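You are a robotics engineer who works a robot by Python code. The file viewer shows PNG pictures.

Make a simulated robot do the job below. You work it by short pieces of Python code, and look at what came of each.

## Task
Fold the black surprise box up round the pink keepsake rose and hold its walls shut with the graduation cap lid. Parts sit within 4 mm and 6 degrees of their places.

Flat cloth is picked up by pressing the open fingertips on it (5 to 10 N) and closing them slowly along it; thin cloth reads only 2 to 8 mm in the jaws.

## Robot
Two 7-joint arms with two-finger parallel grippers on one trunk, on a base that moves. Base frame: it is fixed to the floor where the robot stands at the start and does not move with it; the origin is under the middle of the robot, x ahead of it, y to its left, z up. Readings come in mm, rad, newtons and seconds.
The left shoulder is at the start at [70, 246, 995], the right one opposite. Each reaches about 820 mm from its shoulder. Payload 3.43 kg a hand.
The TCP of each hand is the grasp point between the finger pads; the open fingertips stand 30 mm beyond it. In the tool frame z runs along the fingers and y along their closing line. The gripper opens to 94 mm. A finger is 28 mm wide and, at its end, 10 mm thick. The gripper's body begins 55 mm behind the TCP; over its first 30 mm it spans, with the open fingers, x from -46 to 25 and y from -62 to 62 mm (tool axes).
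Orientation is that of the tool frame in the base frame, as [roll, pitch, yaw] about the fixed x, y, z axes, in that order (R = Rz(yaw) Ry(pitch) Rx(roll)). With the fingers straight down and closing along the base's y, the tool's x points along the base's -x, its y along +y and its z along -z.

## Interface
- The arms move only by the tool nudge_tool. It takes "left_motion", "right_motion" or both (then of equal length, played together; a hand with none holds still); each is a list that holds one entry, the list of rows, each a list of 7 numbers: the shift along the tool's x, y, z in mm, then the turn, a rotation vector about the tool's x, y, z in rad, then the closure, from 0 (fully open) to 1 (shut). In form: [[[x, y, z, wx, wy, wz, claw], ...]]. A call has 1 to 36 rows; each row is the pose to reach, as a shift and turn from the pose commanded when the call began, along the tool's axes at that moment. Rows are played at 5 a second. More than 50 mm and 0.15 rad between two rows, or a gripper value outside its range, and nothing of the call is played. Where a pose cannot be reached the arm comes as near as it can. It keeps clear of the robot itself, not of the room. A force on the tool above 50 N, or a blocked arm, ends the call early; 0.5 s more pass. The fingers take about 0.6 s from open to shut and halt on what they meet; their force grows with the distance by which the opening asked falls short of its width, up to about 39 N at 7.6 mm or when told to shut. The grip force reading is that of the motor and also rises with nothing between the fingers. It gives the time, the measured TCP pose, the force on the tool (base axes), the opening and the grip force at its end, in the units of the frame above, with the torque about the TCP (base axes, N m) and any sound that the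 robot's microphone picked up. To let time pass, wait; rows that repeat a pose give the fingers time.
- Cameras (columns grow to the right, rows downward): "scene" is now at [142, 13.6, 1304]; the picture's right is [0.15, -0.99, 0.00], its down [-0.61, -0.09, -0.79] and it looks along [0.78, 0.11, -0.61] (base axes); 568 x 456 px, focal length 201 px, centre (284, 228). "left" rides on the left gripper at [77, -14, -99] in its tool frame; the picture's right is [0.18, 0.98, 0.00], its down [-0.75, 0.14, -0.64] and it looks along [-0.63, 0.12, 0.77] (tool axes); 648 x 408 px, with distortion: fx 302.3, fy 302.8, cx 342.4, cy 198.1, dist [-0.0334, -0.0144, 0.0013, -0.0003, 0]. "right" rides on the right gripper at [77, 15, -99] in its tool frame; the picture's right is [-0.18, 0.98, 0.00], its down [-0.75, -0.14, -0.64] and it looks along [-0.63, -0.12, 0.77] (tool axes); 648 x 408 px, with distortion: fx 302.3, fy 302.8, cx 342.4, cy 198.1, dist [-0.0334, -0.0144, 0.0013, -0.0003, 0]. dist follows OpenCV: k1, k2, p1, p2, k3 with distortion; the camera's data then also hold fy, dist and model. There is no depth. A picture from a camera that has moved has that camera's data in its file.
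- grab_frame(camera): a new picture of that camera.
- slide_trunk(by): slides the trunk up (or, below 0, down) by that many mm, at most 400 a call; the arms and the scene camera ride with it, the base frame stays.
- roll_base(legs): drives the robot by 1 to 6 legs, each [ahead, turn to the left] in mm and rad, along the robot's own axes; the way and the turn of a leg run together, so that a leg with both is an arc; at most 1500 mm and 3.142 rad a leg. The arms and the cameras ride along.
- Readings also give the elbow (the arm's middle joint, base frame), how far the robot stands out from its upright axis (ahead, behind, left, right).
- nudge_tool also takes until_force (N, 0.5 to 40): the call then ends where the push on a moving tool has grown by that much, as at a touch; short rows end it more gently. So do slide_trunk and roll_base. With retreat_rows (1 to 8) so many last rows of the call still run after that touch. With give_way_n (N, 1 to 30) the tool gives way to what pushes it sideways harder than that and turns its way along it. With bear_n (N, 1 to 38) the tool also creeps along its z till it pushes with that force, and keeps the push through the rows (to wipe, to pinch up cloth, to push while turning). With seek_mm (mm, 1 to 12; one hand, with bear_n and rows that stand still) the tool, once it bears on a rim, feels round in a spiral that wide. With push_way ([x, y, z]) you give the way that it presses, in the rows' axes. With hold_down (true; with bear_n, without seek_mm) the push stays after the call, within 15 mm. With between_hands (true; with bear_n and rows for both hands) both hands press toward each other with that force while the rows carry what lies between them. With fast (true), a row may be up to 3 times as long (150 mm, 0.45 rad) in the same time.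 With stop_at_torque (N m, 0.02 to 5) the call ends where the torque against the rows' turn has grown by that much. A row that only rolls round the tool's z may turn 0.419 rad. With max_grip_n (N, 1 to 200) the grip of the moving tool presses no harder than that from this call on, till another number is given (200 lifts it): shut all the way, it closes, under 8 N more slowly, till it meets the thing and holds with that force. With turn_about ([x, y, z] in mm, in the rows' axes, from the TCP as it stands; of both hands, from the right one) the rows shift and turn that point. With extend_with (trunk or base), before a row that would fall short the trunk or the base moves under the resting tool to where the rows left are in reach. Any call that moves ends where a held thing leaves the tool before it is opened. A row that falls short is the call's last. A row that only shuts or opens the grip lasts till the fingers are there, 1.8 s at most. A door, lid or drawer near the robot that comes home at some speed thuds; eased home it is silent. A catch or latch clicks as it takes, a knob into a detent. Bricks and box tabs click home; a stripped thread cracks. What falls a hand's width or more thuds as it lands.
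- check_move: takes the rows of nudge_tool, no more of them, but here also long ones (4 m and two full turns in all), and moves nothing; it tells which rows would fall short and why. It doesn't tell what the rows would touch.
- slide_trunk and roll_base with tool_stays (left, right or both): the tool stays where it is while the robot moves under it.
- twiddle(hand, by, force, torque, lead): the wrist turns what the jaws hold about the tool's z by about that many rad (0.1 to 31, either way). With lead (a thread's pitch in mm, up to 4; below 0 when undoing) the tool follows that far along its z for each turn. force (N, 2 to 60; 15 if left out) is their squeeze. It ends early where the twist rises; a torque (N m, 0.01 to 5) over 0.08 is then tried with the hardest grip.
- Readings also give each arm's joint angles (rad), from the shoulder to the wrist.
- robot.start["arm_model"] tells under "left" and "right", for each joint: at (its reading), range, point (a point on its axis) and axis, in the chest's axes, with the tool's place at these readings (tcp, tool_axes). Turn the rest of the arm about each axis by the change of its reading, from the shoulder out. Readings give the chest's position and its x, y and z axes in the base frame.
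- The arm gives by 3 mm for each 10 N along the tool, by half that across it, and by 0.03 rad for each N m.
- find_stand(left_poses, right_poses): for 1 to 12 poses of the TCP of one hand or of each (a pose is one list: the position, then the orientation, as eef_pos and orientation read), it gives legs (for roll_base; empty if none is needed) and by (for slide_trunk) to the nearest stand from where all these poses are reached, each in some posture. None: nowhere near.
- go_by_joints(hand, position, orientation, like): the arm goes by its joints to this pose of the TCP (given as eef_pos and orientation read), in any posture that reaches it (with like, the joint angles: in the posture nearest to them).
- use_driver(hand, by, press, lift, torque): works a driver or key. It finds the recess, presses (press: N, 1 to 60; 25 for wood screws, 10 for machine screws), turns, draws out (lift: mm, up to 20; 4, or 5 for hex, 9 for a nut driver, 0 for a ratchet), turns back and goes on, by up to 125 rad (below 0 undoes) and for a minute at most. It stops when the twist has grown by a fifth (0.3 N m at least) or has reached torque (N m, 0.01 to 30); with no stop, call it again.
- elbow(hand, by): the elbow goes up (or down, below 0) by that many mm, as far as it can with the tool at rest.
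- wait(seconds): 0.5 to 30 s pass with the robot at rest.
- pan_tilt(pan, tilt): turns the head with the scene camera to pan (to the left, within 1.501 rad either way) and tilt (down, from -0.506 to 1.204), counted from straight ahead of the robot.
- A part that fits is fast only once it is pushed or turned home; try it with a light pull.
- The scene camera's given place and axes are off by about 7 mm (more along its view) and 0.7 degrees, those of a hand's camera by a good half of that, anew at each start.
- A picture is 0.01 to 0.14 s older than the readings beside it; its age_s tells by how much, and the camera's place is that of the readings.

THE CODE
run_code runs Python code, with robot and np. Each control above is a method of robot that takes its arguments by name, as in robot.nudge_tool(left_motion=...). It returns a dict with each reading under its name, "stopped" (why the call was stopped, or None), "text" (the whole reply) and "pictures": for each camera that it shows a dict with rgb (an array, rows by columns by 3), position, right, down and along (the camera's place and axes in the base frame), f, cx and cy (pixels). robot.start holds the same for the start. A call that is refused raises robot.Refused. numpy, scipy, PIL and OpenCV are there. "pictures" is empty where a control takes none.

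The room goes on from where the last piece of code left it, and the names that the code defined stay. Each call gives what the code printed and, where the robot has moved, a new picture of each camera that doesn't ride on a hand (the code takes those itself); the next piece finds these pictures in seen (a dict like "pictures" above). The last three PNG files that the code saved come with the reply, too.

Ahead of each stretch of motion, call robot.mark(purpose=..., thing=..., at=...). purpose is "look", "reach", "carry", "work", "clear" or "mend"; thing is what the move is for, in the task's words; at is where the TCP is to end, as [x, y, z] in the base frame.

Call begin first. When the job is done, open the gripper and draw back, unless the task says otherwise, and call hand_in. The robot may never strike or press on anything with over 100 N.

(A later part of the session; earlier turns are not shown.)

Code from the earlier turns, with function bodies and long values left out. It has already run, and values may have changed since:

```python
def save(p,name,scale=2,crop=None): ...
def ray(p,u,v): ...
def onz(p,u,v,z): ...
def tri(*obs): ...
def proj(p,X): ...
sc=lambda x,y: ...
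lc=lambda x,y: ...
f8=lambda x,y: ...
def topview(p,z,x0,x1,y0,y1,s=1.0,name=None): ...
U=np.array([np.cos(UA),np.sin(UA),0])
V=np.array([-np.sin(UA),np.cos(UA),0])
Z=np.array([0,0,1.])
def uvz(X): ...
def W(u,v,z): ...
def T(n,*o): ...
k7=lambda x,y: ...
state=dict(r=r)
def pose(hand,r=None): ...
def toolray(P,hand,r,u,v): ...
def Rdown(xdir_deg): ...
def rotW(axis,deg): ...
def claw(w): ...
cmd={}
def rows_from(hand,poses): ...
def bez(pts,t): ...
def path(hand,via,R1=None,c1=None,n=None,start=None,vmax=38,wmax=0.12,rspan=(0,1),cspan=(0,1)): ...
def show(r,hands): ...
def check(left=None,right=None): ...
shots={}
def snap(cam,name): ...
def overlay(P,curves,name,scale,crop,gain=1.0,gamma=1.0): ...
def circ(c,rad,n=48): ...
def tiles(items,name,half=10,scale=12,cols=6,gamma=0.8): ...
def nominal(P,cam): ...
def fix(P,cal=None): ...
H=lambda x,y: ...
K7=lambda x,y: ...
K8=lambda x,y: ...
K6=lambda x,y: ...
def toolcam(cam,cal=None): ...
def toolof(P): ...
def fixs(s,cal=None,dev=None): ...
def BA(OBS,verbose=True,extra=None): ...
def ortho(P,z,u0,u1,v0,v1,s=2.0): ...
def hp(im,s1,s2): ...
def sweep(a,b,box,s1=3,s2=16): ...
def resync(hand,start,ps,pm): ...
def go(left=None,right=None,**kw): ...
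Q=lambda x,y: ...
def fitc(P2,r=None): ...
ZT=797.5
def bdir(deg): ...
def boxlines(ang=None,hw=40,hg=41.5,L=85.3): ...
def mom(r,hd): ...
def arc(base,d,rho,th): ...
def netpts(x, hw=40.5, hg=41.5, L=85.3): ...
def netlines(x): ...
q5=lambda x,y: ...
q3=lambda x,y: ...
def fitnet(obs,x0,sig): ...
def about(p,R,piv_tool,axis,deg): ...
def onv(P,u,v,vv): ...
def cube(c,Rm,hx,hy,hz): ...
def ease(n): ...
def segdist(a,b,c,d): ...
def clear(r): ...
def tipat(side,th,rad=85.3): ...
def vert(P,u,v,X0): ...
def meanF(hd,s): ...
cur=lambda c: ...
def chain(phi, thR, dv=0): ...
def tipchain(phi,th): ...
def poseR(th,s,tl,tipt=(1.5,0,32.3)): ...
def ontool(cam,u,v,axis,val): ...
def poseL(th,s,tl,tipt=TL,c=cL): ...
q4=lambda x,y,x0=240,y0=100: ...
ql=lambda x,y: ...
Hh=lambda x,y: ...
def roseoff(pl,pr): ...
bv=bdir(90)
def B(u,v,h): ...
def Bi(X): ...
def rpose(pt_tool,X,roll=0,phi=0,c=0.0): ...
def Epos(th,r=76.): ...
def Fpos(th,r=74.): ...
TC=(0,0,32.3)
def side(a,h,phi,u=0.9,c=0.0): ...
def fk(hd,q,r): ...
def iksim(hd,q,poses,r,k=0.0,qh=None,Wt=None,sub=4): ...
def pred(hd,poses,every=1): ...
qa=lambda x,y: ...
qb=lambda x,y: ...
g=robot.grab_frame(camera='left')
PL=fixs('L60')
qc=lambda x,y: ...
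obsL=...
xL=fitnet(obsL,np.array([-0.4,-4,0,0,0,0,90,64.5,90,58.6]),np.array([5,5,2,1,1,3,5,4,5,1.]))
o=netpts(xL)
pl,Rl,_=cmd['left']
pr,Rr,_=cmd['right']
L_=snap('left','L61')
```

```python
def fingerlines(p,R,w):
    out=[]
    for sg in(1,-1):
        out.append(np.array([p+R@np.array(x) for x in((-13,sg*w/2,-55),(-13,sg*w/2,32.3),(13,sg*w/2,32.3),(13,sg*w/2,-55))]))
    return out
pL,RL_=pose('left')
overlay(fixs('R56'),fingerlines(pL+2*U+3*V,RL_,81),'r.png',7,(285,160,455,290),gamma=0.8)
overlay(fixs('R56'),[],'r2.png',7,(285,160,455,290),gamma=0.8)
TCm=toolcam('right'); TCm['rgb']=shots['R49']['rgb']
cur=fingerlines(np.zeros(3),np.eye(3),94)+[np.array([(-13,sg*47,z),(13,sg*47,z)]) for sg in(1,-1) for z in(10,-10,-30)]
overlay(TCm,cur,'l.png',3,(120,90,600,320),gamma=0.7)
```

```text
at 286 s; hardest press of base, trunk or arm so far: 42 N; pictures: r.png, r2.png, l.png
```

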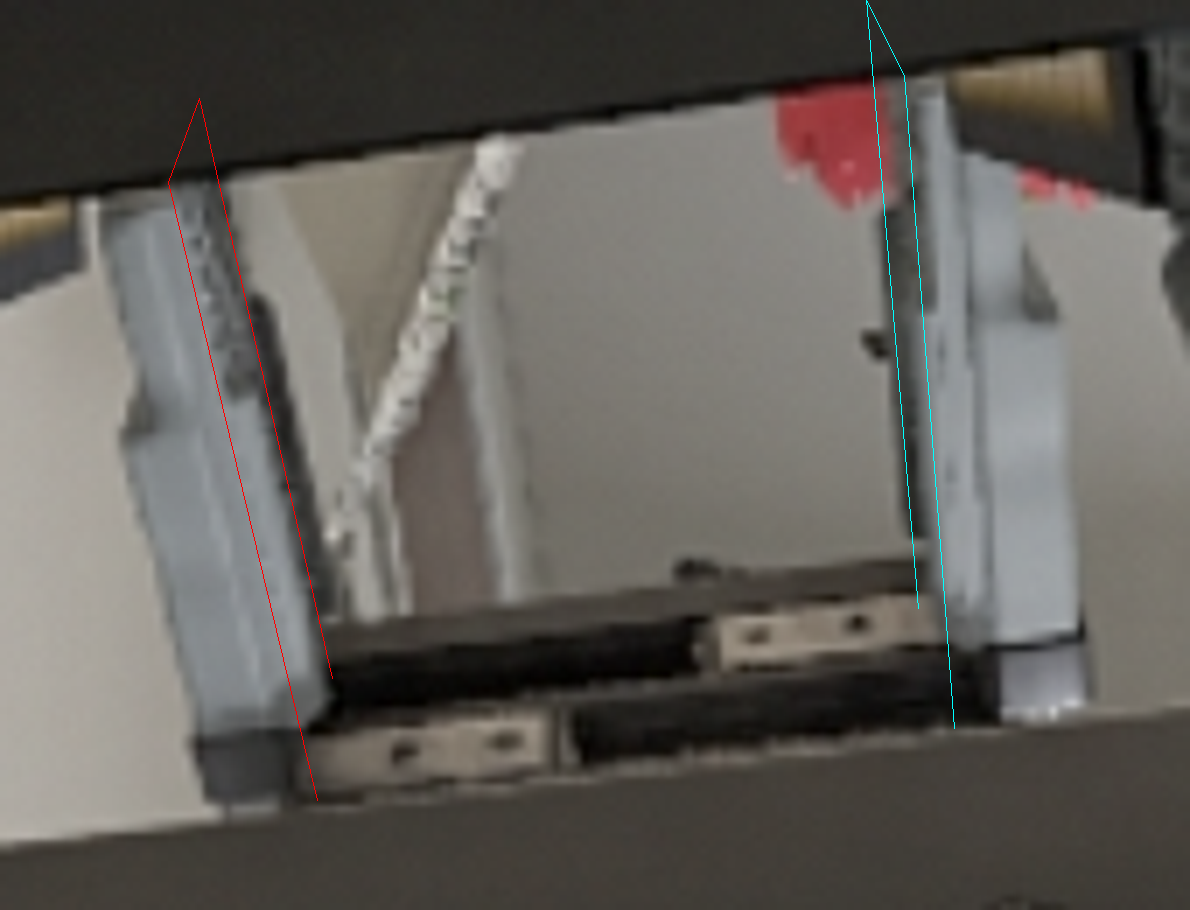

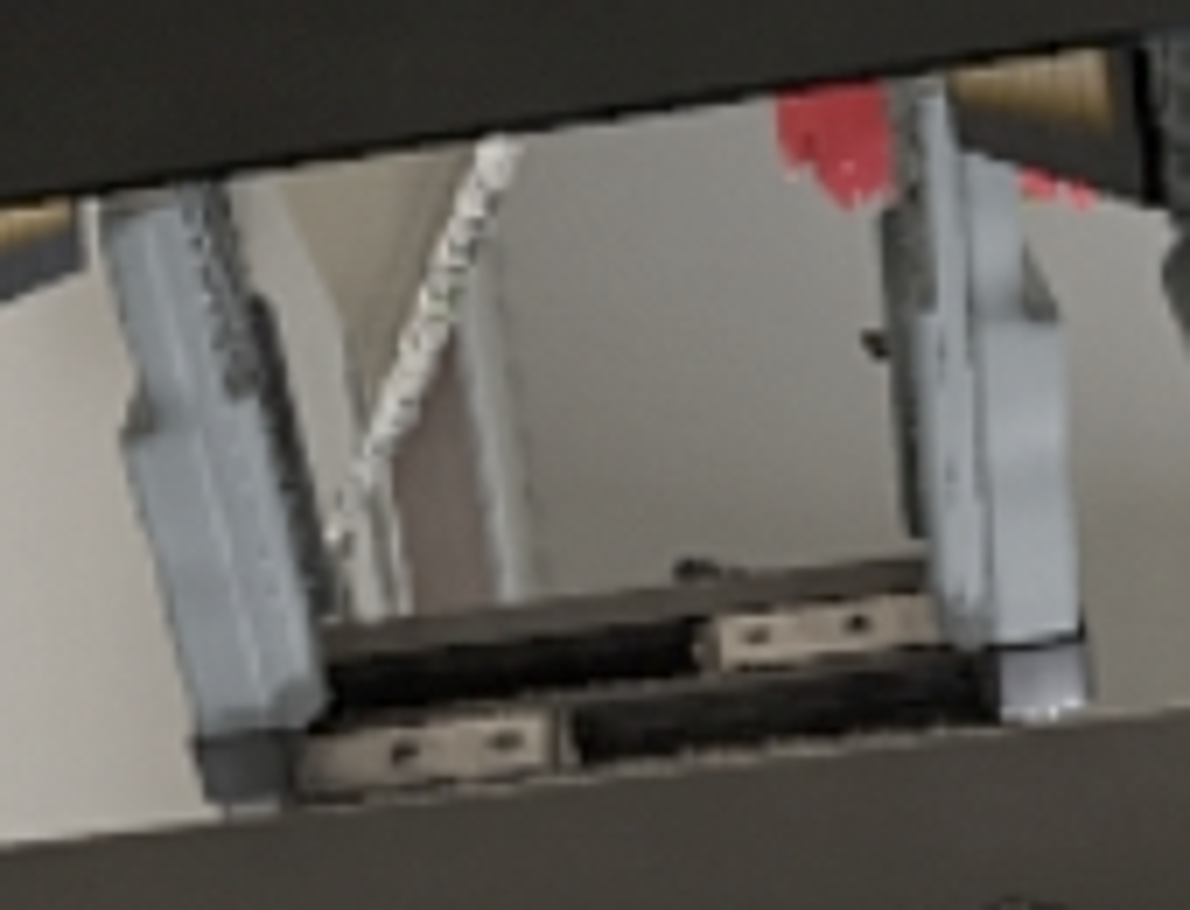

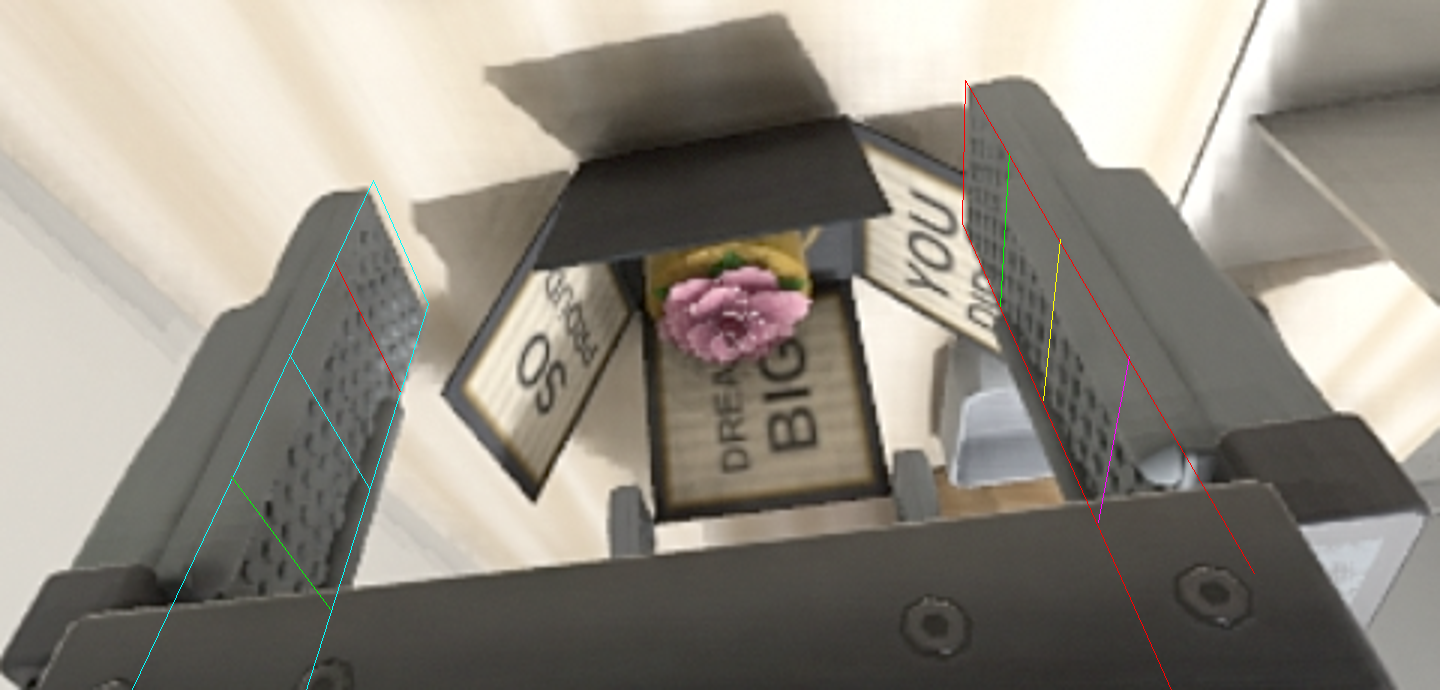

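```python
p0,R0,_=cmd['right']; cR2=claw(60)
def arcR(th,r=65.,th0=58.2,drop=0.0):
    a0=np.deg2rad(th0); a=np.deg2rad(th)
    return r*(np.cos(a0)-np.cos(a))*bv+(r*(np.sin(a)-np.sin(a0))-drop)*Z
pR0=p0.copy(); RR0=R0.copy()
rows=[(pR0+arcR(58.2+17*e,drop=1.5*e),RR0,cR2) for e in ease(6)]
robot.mark(purpose='work',thing='right wall of the black surprise box',at=rows[-1][0].tolist())
r=go(right=rows,until_force=8,max_grip_n=6); clear(r); print('left F',uvz(r['left_contact_force']),mom(r,'right'))
p,R=pose('right'); print('tip',Bi(p+R@np.array(TC)))
R_=snap('right','R62'); L_=snap('left','L62'); S=snap('scene','S62')
overlay(fixs('R62'),netlines(np.array([0,0,2.5,0,0,0,92,65,92,75])),'r.png',2,(0,0,648,408),gamma=0.7); overlay(fixs('L62'),[],'l.png',5,(250,70,450,270),gamma=0.6); save(S,'s.png',6,(240,220,440,320))
```

```text
right uvz [ 769.6 -537.6  848. ] err [-0.  -1.3 -0.9] rot err [-0.43  0.    0.21] F [ 0.9 -3.4 -0.1] w 85.1 gf 9.3 elb [ 589.2 -820.3 1210.4] q [1.721, 0.485, 0.572, 1.47, 0.679, -0.771, -2.082]
stopped None ["right joints allow a turn about the tool's z of: [5.236, -1.92]", 'hardest press of base, trunk or arm so far: 42 N'] chest z 1193.4 t 288.1
left board clearance (axis): upper 317.0 fore 205.0 hand 207.0
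right board clearance (axis): upper 145.0 fore 101.0 hand 228.0
left F [-1.3  2.7  7.2] [-169.5  -16.7  -90. ]
tip [ -0.9 -22.7  32.5]
at 288 s; hardest press of base, trunk or arm so far: 42 N; pictures: scene, r.png, l.png, s.png
```

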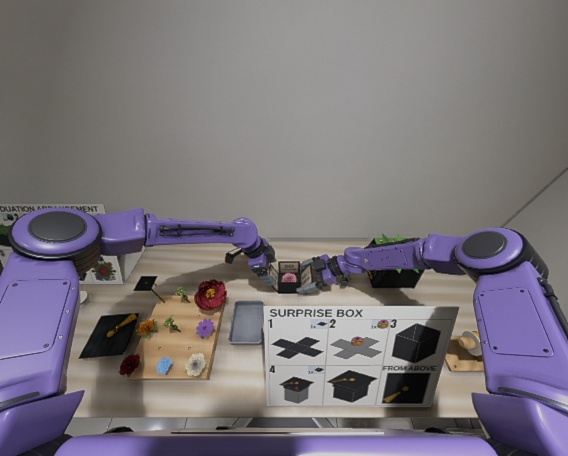

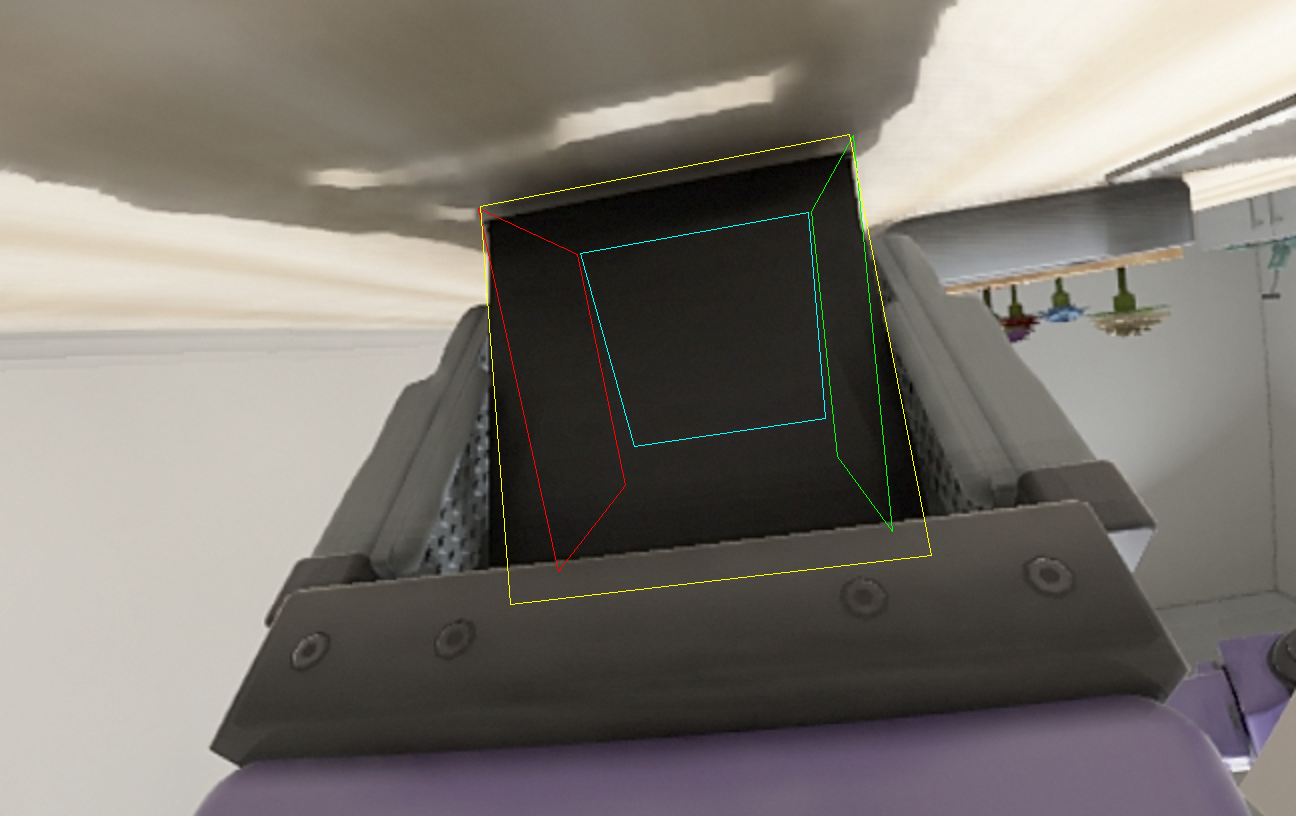

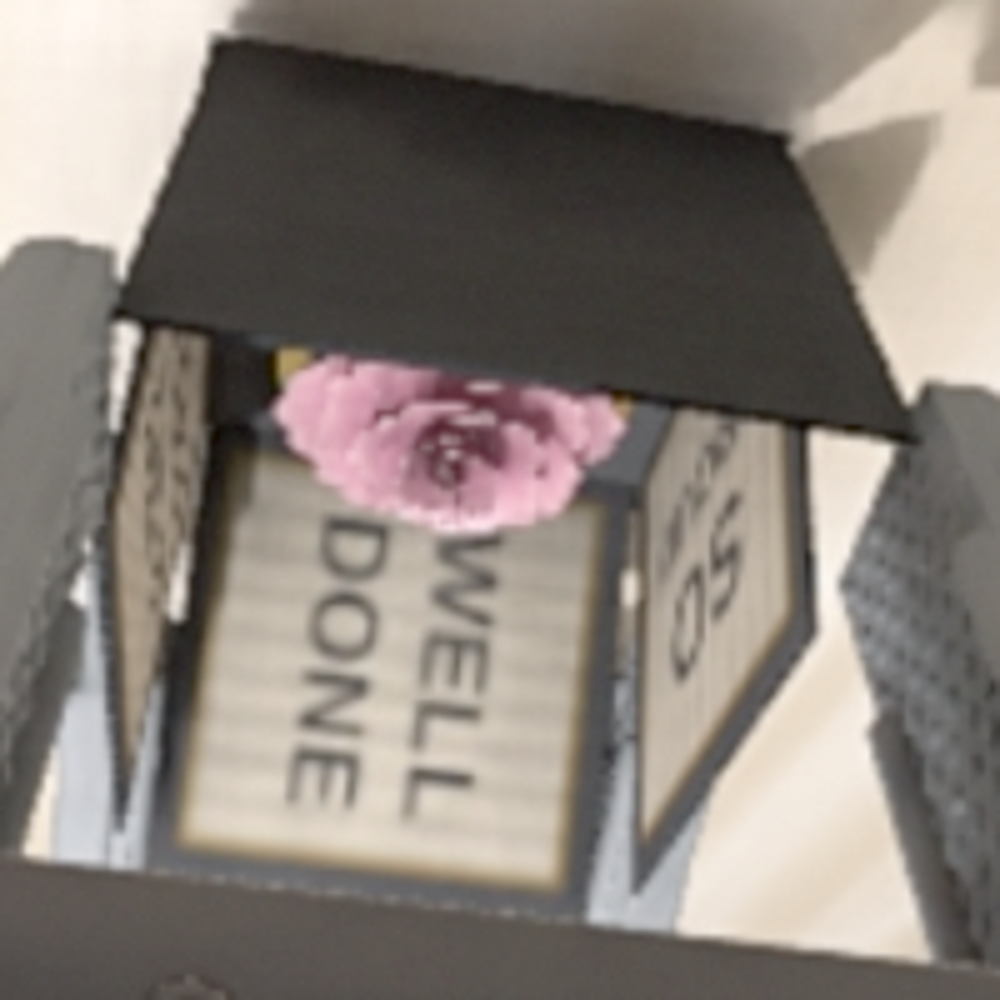

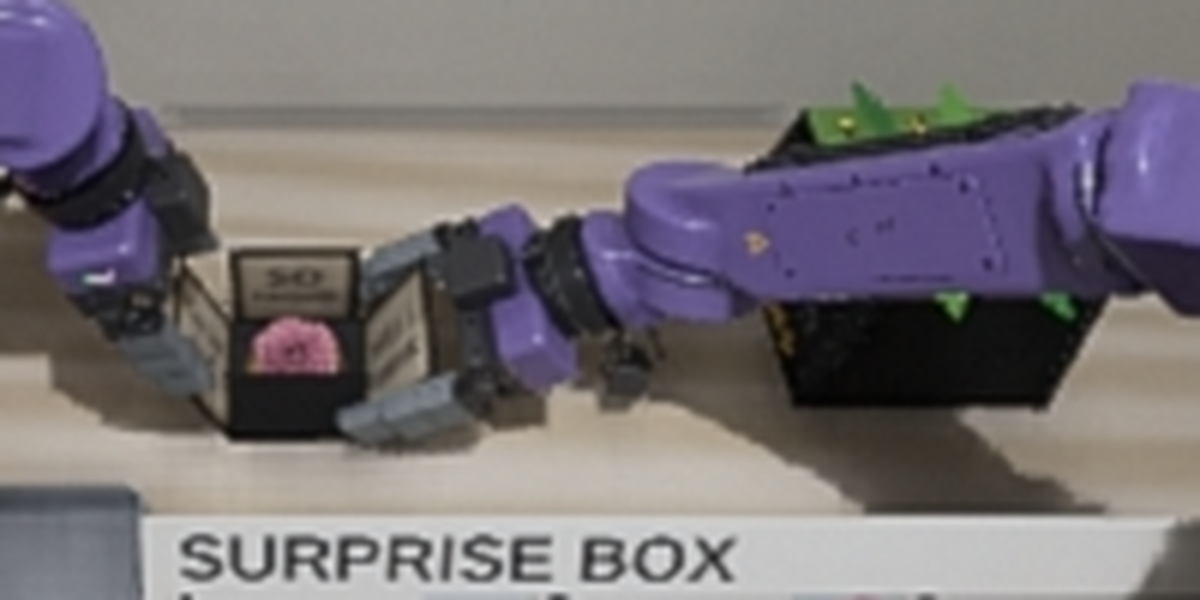

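```python
PL=fixs('L62'); PR=fixs('R62')
obsL=[(PL,'Lt+',qb(113,316)),(PL,'Lt-',qb(921,441)),(PL,'Lh+',qb(217,37)),(PL,'Lh-',qb(791,138)),(PL,'Ft+',qb(818,632)),(PL,'Ft-',qb(636,895)),(PL,'Nt-',qb(98,530)),(PL,'Nt+',qb(119,833)),(PL,'Rh+',qb(630,492))]
xL=fitnet(obsL,np.array([-0.7,1,0,0,0,0,92,68,91,66]),np.array([5,5,2,3,1,3,5,4,5,1.]))
o=netpts(xL); print({k:Bi(o[k]).tolist() for k in o})
overlay(PR,[],'r.png',4,(200,50,520,300),gamma=0.45)
overlay(PL,netlines(xL),'l.png',5,(250,70,450,270),gamma=0.6)
print(mom(state['r'],'left'))
```

```text
fit [-0.8  1.4  1.2 -2.   0.1 -0.4 90.9 70.9 89.7 66. ] res [[-0.1, -0.3], [0.1, 0.4], [1.4, 0.1], [-2.0, -0.2], [0.0, 0.0], [-0.2, 0.8], [0.1, -0.2], [-0.2, 0.7], [0.8, -1.7]]
{'Fh+': [40.9, 41.6, -0.3], 'Fh-': [40.3, -39.4, 2.5], 'Ft+': [39.7, 44.5, 84.9], 'Ft-': [39.1, -36.4, 87.8], 'Lh+': [-41.1, 43.2, -0.2], 'Lh-': [39.9, 42.6, -0.3], 'Lt+': [-40.7, 73.9, 79.4], 'Lt-': [40.3, 73.3, 79.3], 'Nh+': [-42.6, -38.8, 2.7], 'Nh-': [-42.1, 42.2, -0.1], 'Nt+': [-42.9, -35.8, 87.9], 'Nt-': [-42.3, 45.1, 85.1], 'Rh+': [39.3, -40.4, 2.6], 'Rh-': [-41.7, -39.8, 2.7], 'Rt+': [39.3, -72.3, 81.7], 'Rt-': [-41.7, -71.7, 81.8]}
[115.   78.6 -40. ]
at 288 s; hardest press of base, trunk or arm so far: 42 N; pictures: r.png, l.png
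```

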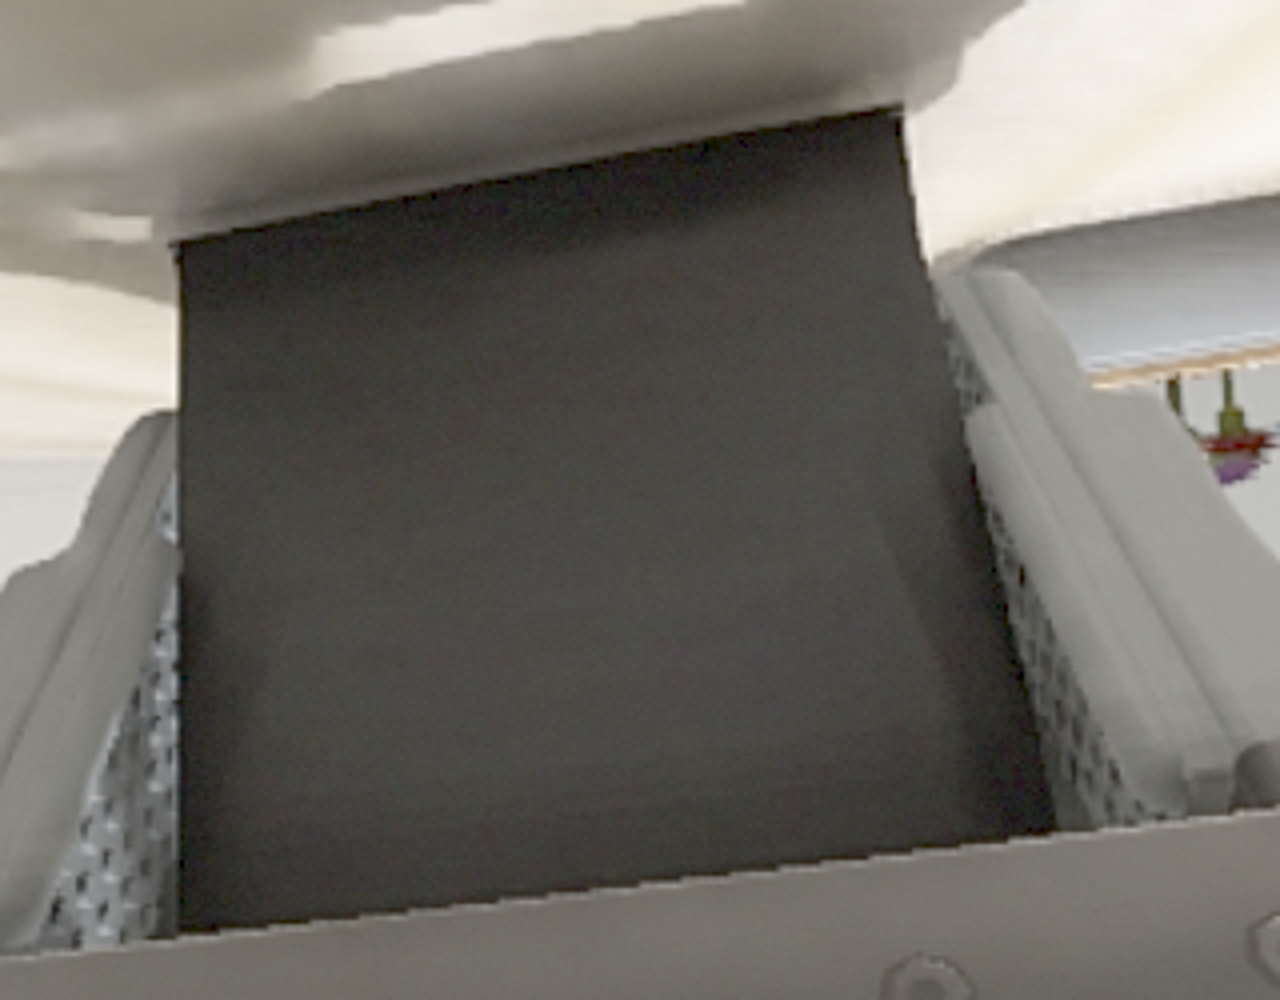

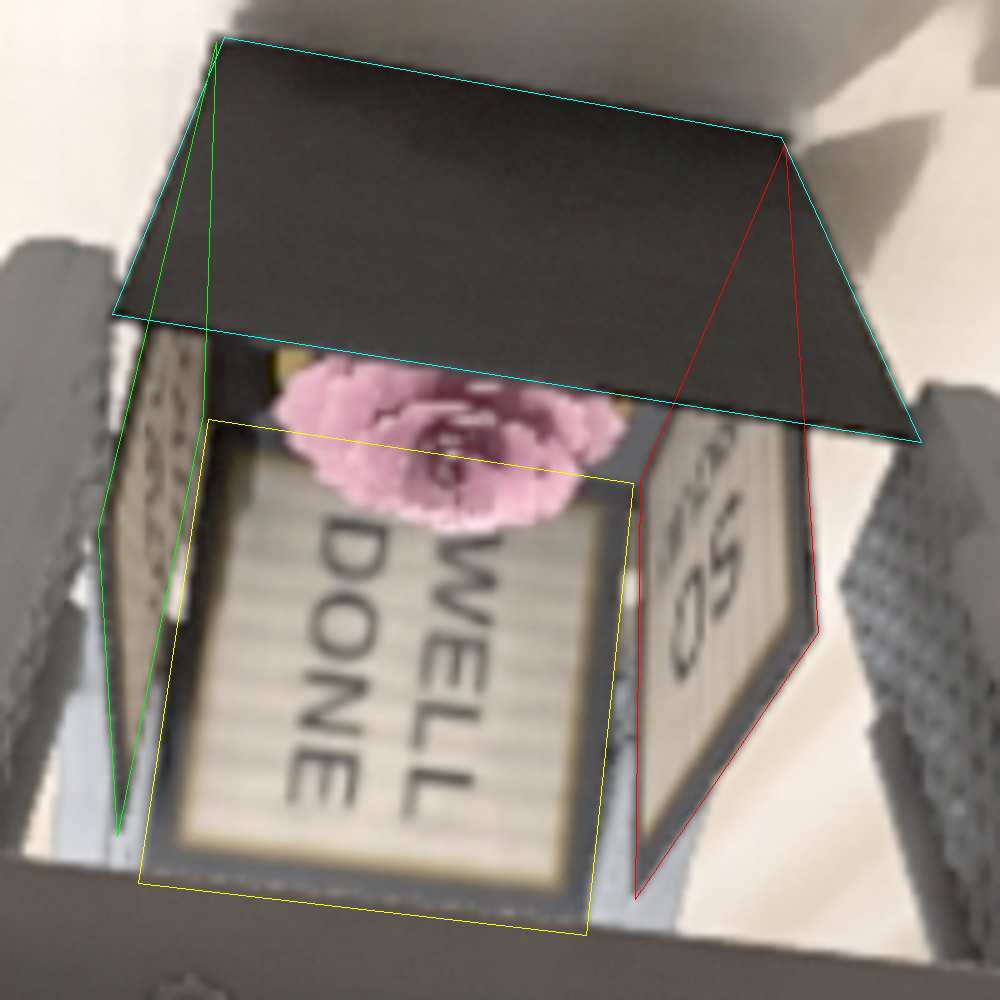

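```python
p0,R0,c0=cmd['right']
rows=[(p0+12*e*bv-4.5*min(1,1.3*e)*Z,R0,c0) for e in ease(6)]
r=go(right=rows,until_force=14); clear(r); print('left F',uvz(r['left_contact_force']),mom(r,'right'))
p,R=pose('right'); print('tip',Bi(p+R@np.array(TC)))
R_=snap('right','R63'); L_=snap('left','L63'); S=snap('scene','S63')
overlay(fixs('R63'),[],'r.png',4,(200,50,520,300),gamma=0.45); overlay(fixs('L63'),[],'l.png',5,(250,70,450,270),gamma=0.6); save(S,'s.png',6,(240,220,440,320))
```

```text
right uvz [ 770.1 -528.7  847.1] err [ 0.4 -4.4  2.7] rot err [-0.37 -0.19 -0.07] F [-0.1 -9.5  9.6] w 85.4 gf 6.8 elb [ 589.6 -812.7 1204.5] q [1.707, 0.469, 0.588, 1.464, 0.681, -0.749, -2.089]
stopped None ["right joints allow a turn about the tool's z of: [5.236, -1.92]", 'hardest press of base, trunk or arm so far: 42 N'] chest z 1193.4 t 289.6
left board clearance (axis): upper 319.0 fore 205.0 hand 206.0
right board clearance (axis): upper 139.0 fore 98.0 hand 228.0
left F [-0.1  3.2  9. ] [-65.9  45.4  40. ]
tip [ -0.3 -13.9  31.6]
at 290 s; hardest press of base, trunk or arm so far: 42 N; pictures: scene, r.png, l.png, s.png
```

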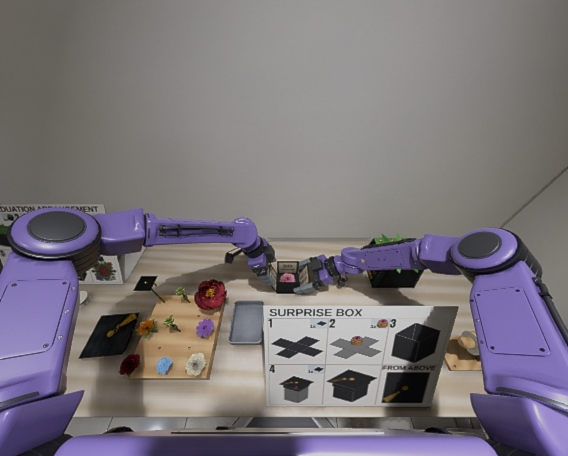

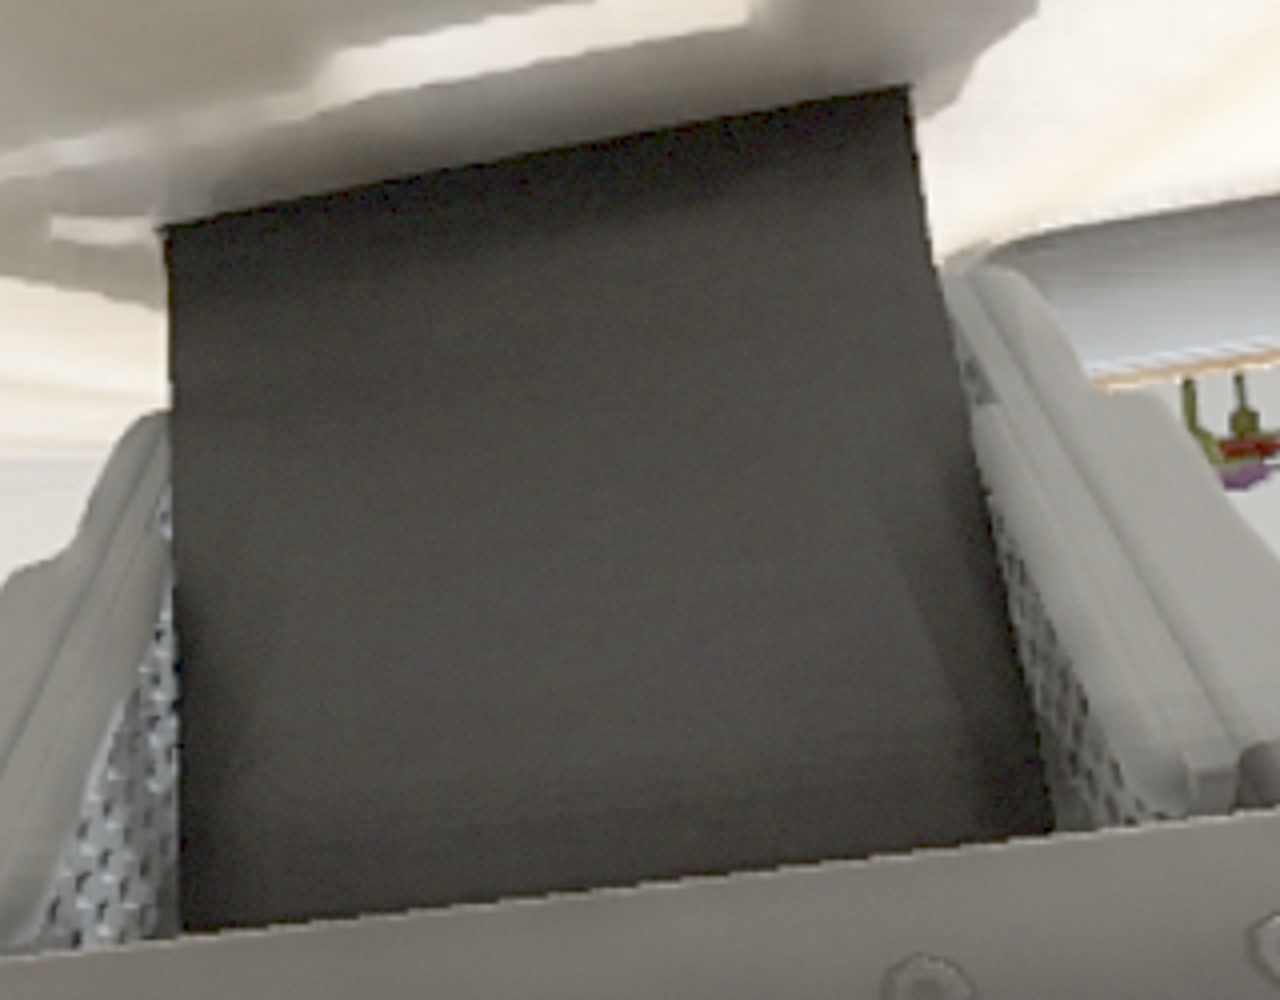

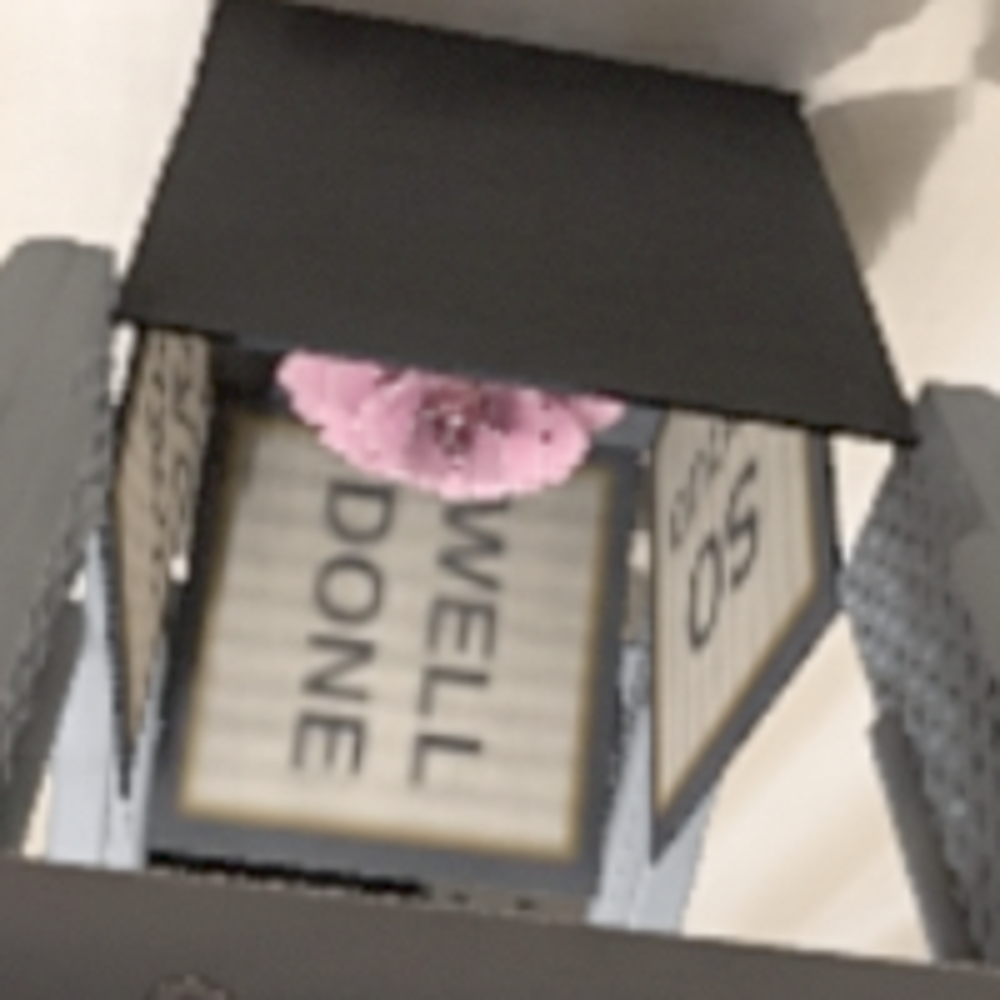

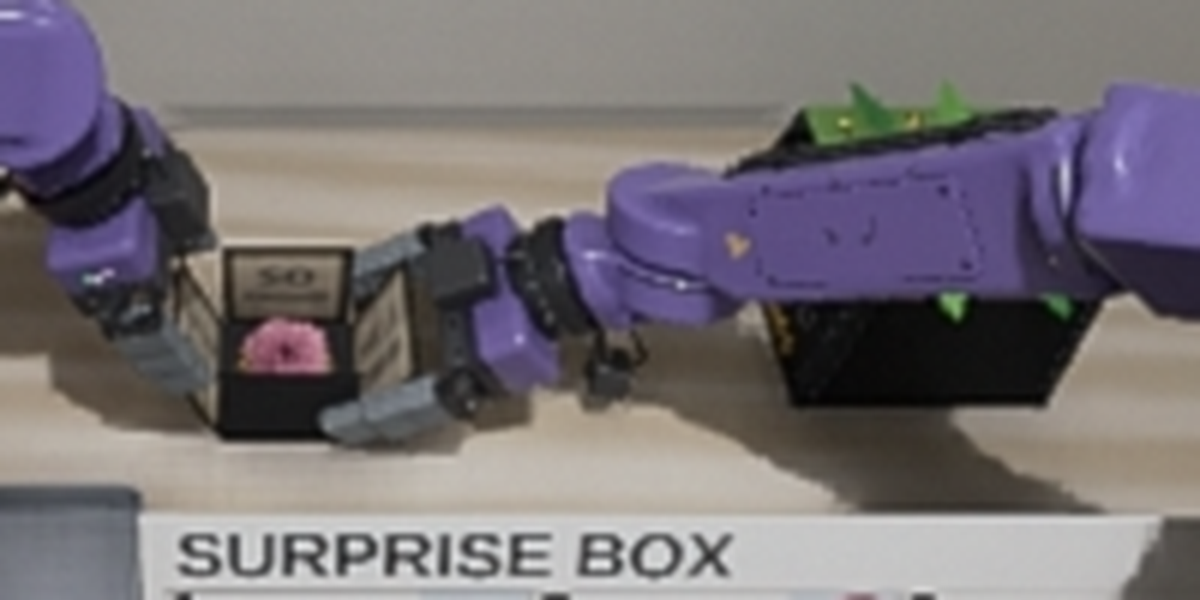

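```python
p0,R0,c0=cmd['right']
d=[(-2.5,1.3,c0),(-5.2,2.7,c0),(-6.3,3.2,claw(90)),(-7.5,3.0,0.0),(-10,2.4,0.0),(-13,1.6,0.0),(-16,0.8,0.0),(-17.5,0.4,0.0)]
rows=[(p0+a*bv+h*Z,R0,c) for a,h,c in d]
robot.mark(purpose='mend',thing='right wall of the black surprise box',at=rows[-1][0].tolist())
r=go(right=rows); clear(r); print('left F',uvz(r['left_contact_force']),mom(r,'right'))
p,R=pose('right'); print('tip',Bi(p+R@np.array(TC)))
R_=snap('right','R64'); L_=snap('left','L64'); S=snap('scene','S64')
overlay(fixs('R64'),[],'r.png',4,(200,50,520,300),gamma=0.45); overlay(fixs('L64'),[],'l.png',5,(250,70,450,270),gamma=0.6); save(S,'s.png',6,(240,220,440,320))
```

```text
right uvz [ 769.5 -540.4  844.6] err [-0.   1.3 -0.2] rot err [-0.26 -0.24  0.46] F [-0.1 -0.1 -0.3] w 94.1 gf 0.0 elb [ 588.4 -822.5 1204. ] q [1.703, 0.489, 0.572, 1.457, 0.684, -0.78, -2.101]
stopped None ["right joints allow a turn about the tool's z of: [5.236, -1.92]", 'hardest press of base, trunk or arm so far: 42 N'] chest z 1195.1 t 291.6
left board clearance (axis): upper 319.0 fore 206.0 hand 207.0
right board clearance (axis): upper 139.0 fore 97.0 hand 230.0
left F [-0.7  1.6  7.8] [-5.7 -8.2  0. ]
tip [ -0.9 -25.6  29.1]
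at 292 s; hardest press of base, trunk or arm so far: 42 N; pictures: scene, r.png, l.png, s.png
```

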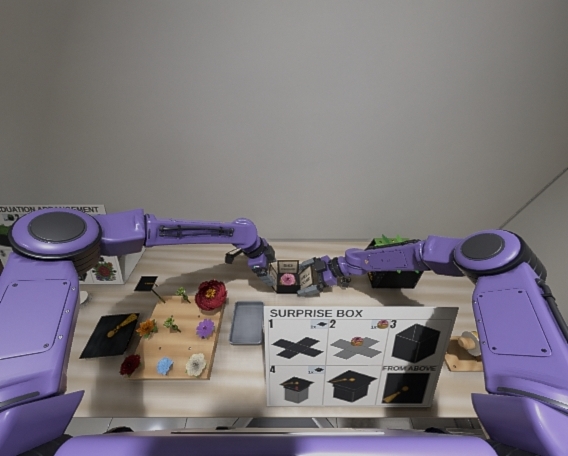

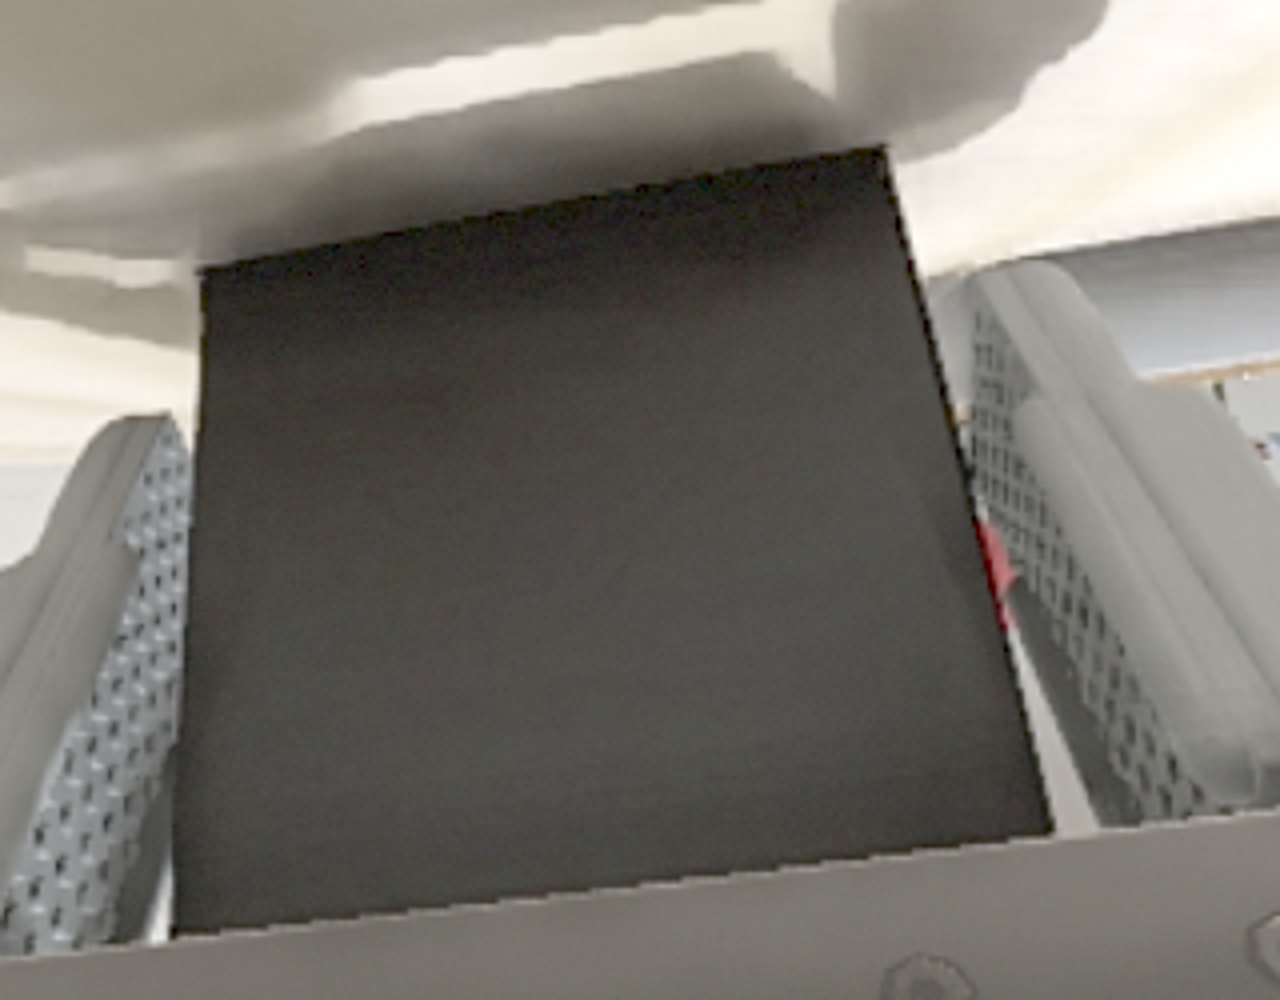

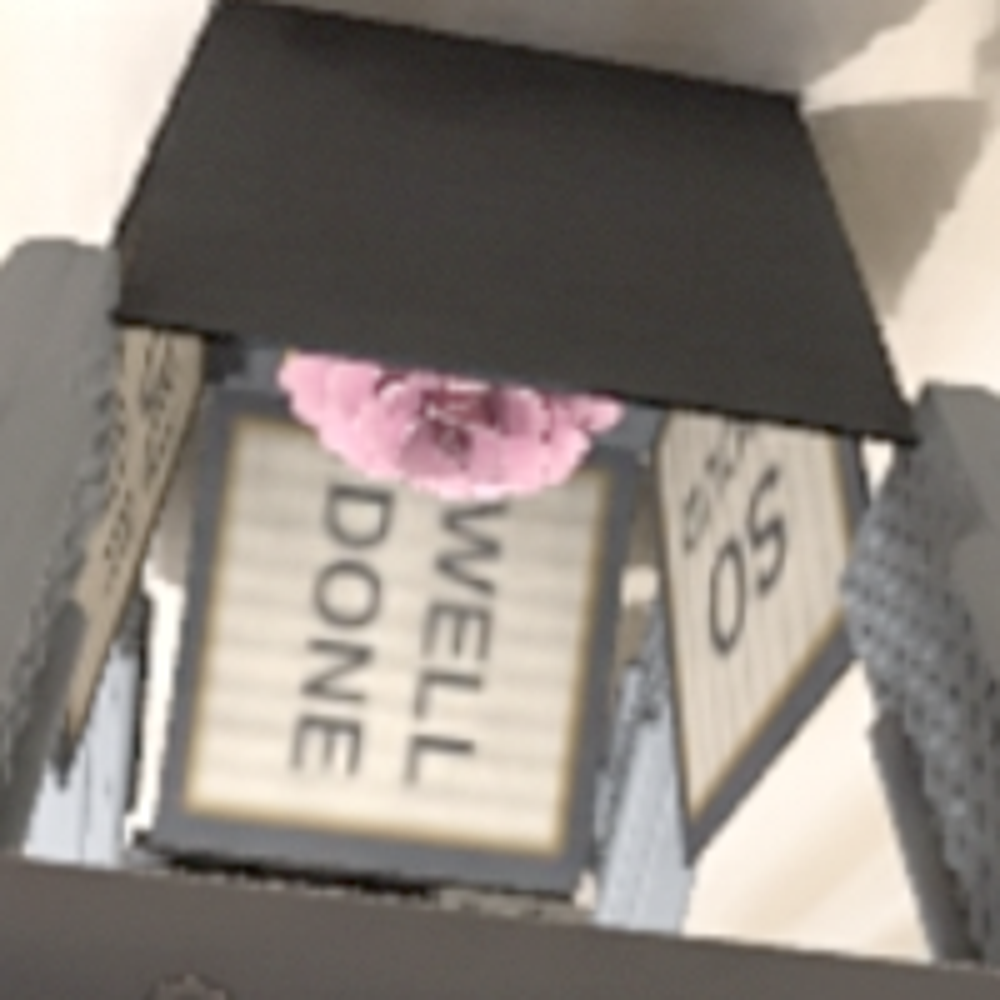

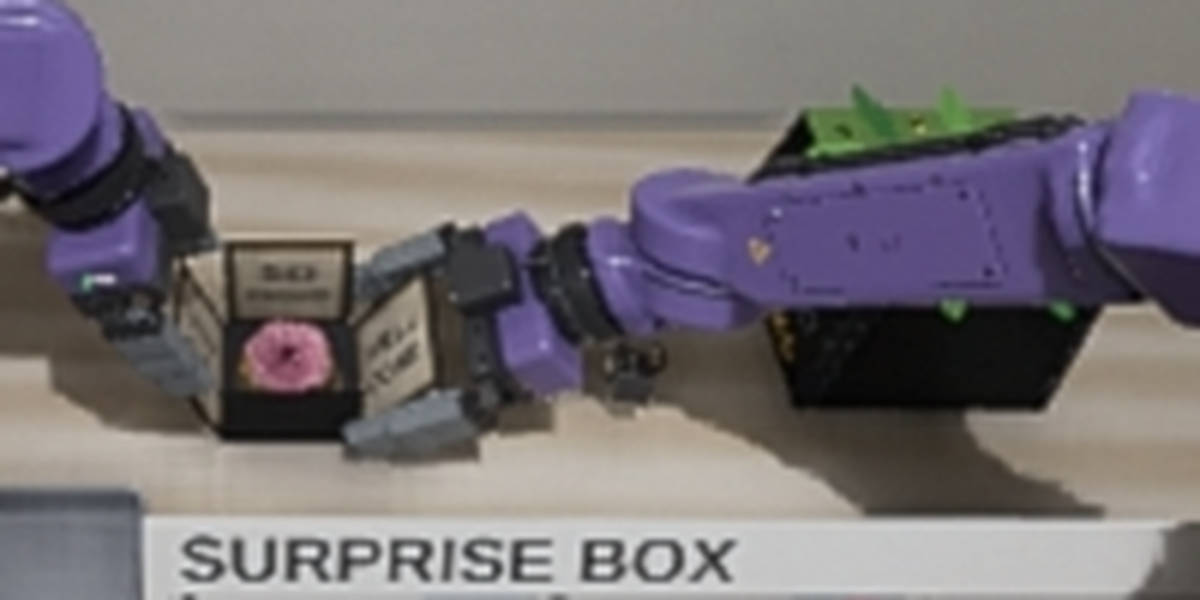

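```python
PL=fixs('L64'); PR=fixs('R64')
obsL=[(PL,'Lt+',qb(113,319)),(PL,'Lt-',qb(921,443)),(PL,'Lh+',qb(218,-2)),(PL,'Lh-',qb(800,97)),(PL,'Ft-',qb(690,868)),(PL,'Nt+',qb(57,790)),(PL,'Rt-',qb(152,848)),(PL,'Rt+',qb(578,897))]
xL=fitnet(obsL,np.array([-0.7,5,0,0,0,0,86,73,83,58.2]),np.array([5,5,1,.5,.5,3,5,4,5,1.]))
qd=lambda x,y:q4(x,y,200,50); qe=lambda x,y:q4(x,y,200,60)
# right hinge corners now and at the first pinch, in the tool frame
def hingefit(P,a,b,w=83.):
    A=np.array(onz(P,*a,ZT)); return A
def tri_w(cam,a,b,w):
    o,d1=ray(toolcam(cam),*a); _,d2=ray(toolcam(cam),*b)
    # edge parallel to tool y
    t2=1.0; k=np.linalg.lstsq(np.array([[d1[0]],[d1[2]]]),np.array([d2[0],d2[2]]),rcond=None)[0][0]
    s=w/abs(d2[1]-k*d1[1]); return o+d1*k*s,o+d2*s
for nm,a,b in(('R60',qe(206,253),qe(893,124)),('R62',qd(168,243),qd(903,103)),('R63',qd(160,229),qd(911,84)),('R64',qd(195,270),qd(888,144))):
    for w in(81,83):
        A,Bq=tri_w('right',a,b,w); m=(A+Bq)/2; p,R=shots[nm]['tool']
        print(nm,w,m.round(1),'world',Bi(p+R@m),'a_t',round(float((R@(np.array(TC)-m))@bv),1),'h_t',round(float((R@(np.array(TC)-m))[2]),1))
o=netpts(xL); print({k:Bi(o[k]).tolist() for k in o})
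```

```text
fit [-1.3  7.1  1.  -0.5  0.2 -0.2 85.6 73.1 82.7 58.6] res [[-0.3, -0.0], [0.2, 0.1], [1.4, -0.3], [-1.5, 0.0], [-0.0, 0.6], [-0.1, 0.6], [-0.1, -0.9], [0.7, -0.7]]
R60 81 [23.6 -0.3 38.4] world [ -0.3 -45.2   3.9] a_t 7.9 h_t 23.0
R60 83 [22.2 -0.6 41.7] world [ -0.  -41.7   3.2] a_t 4.4 h_t 23.7
R62 81 [32.1 -0.2 33.2] world [ -0.8 -39.9   5.3] a_t 17.1 h_t 27.2
R62 83 [31.  -0.5 36.4] world [ -0.4 -36.6   4.5] a_t 13.9 h_t 28.0
R63 81 [34.5  0.3 31.5] world [ -0.6 -33.8   3.4] a_t 19.9 h_t 28.2
R63 83 [33.4 -0.  34.6] world [ -0.3 -30.6   2.5] a_t 16.7 h_t 29.0
R64 81 [26.1 -0.7 38.9] world [ -0.1 -34.7   3.8] a_t 9.1 h_t 25.3
R64 83 [24.8 -1.1 42.2] world [  0.2 -31.2   3. ] a_t 5.6 h_t 26.1
{'Fh+': [40.3, 47.4, 0.6], 'Fh-': [40.0, -33.6, 1.2], 'Ft+': [47.1, 48.1, 85.6], 'Ft-': [46.8, -32.9, 86.2], 'Lh+': [-41.7, 48.7, 0.8], 'Lh-': [39.3, 48.4, 0.5], 'Lt+': [-41.3, 74.2, 82.2], 'Lt-': [39.7, 73.9, 81.9], 'Nh+': [-43.0, -33.3, 1.5], 'Nh-': [-42.7, 47.7, 0.9], 'Nt+': [-53.6, -32.5, 86.2], 'Nt-': [-53.3, 48.5, 85.5], 'Rh+': [39.0, -34.6, 1.2], 'Rh-': [-42.0, -34.3, 1.5], 'Rt+': [39.1, -78.4, 74.4], 'Rt-': [-41.9, -78.1, 74.7]}
at 292 s; hardest press of base, trunk or arm so far: 42 N; pictures: none, as the robot has not moved
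```

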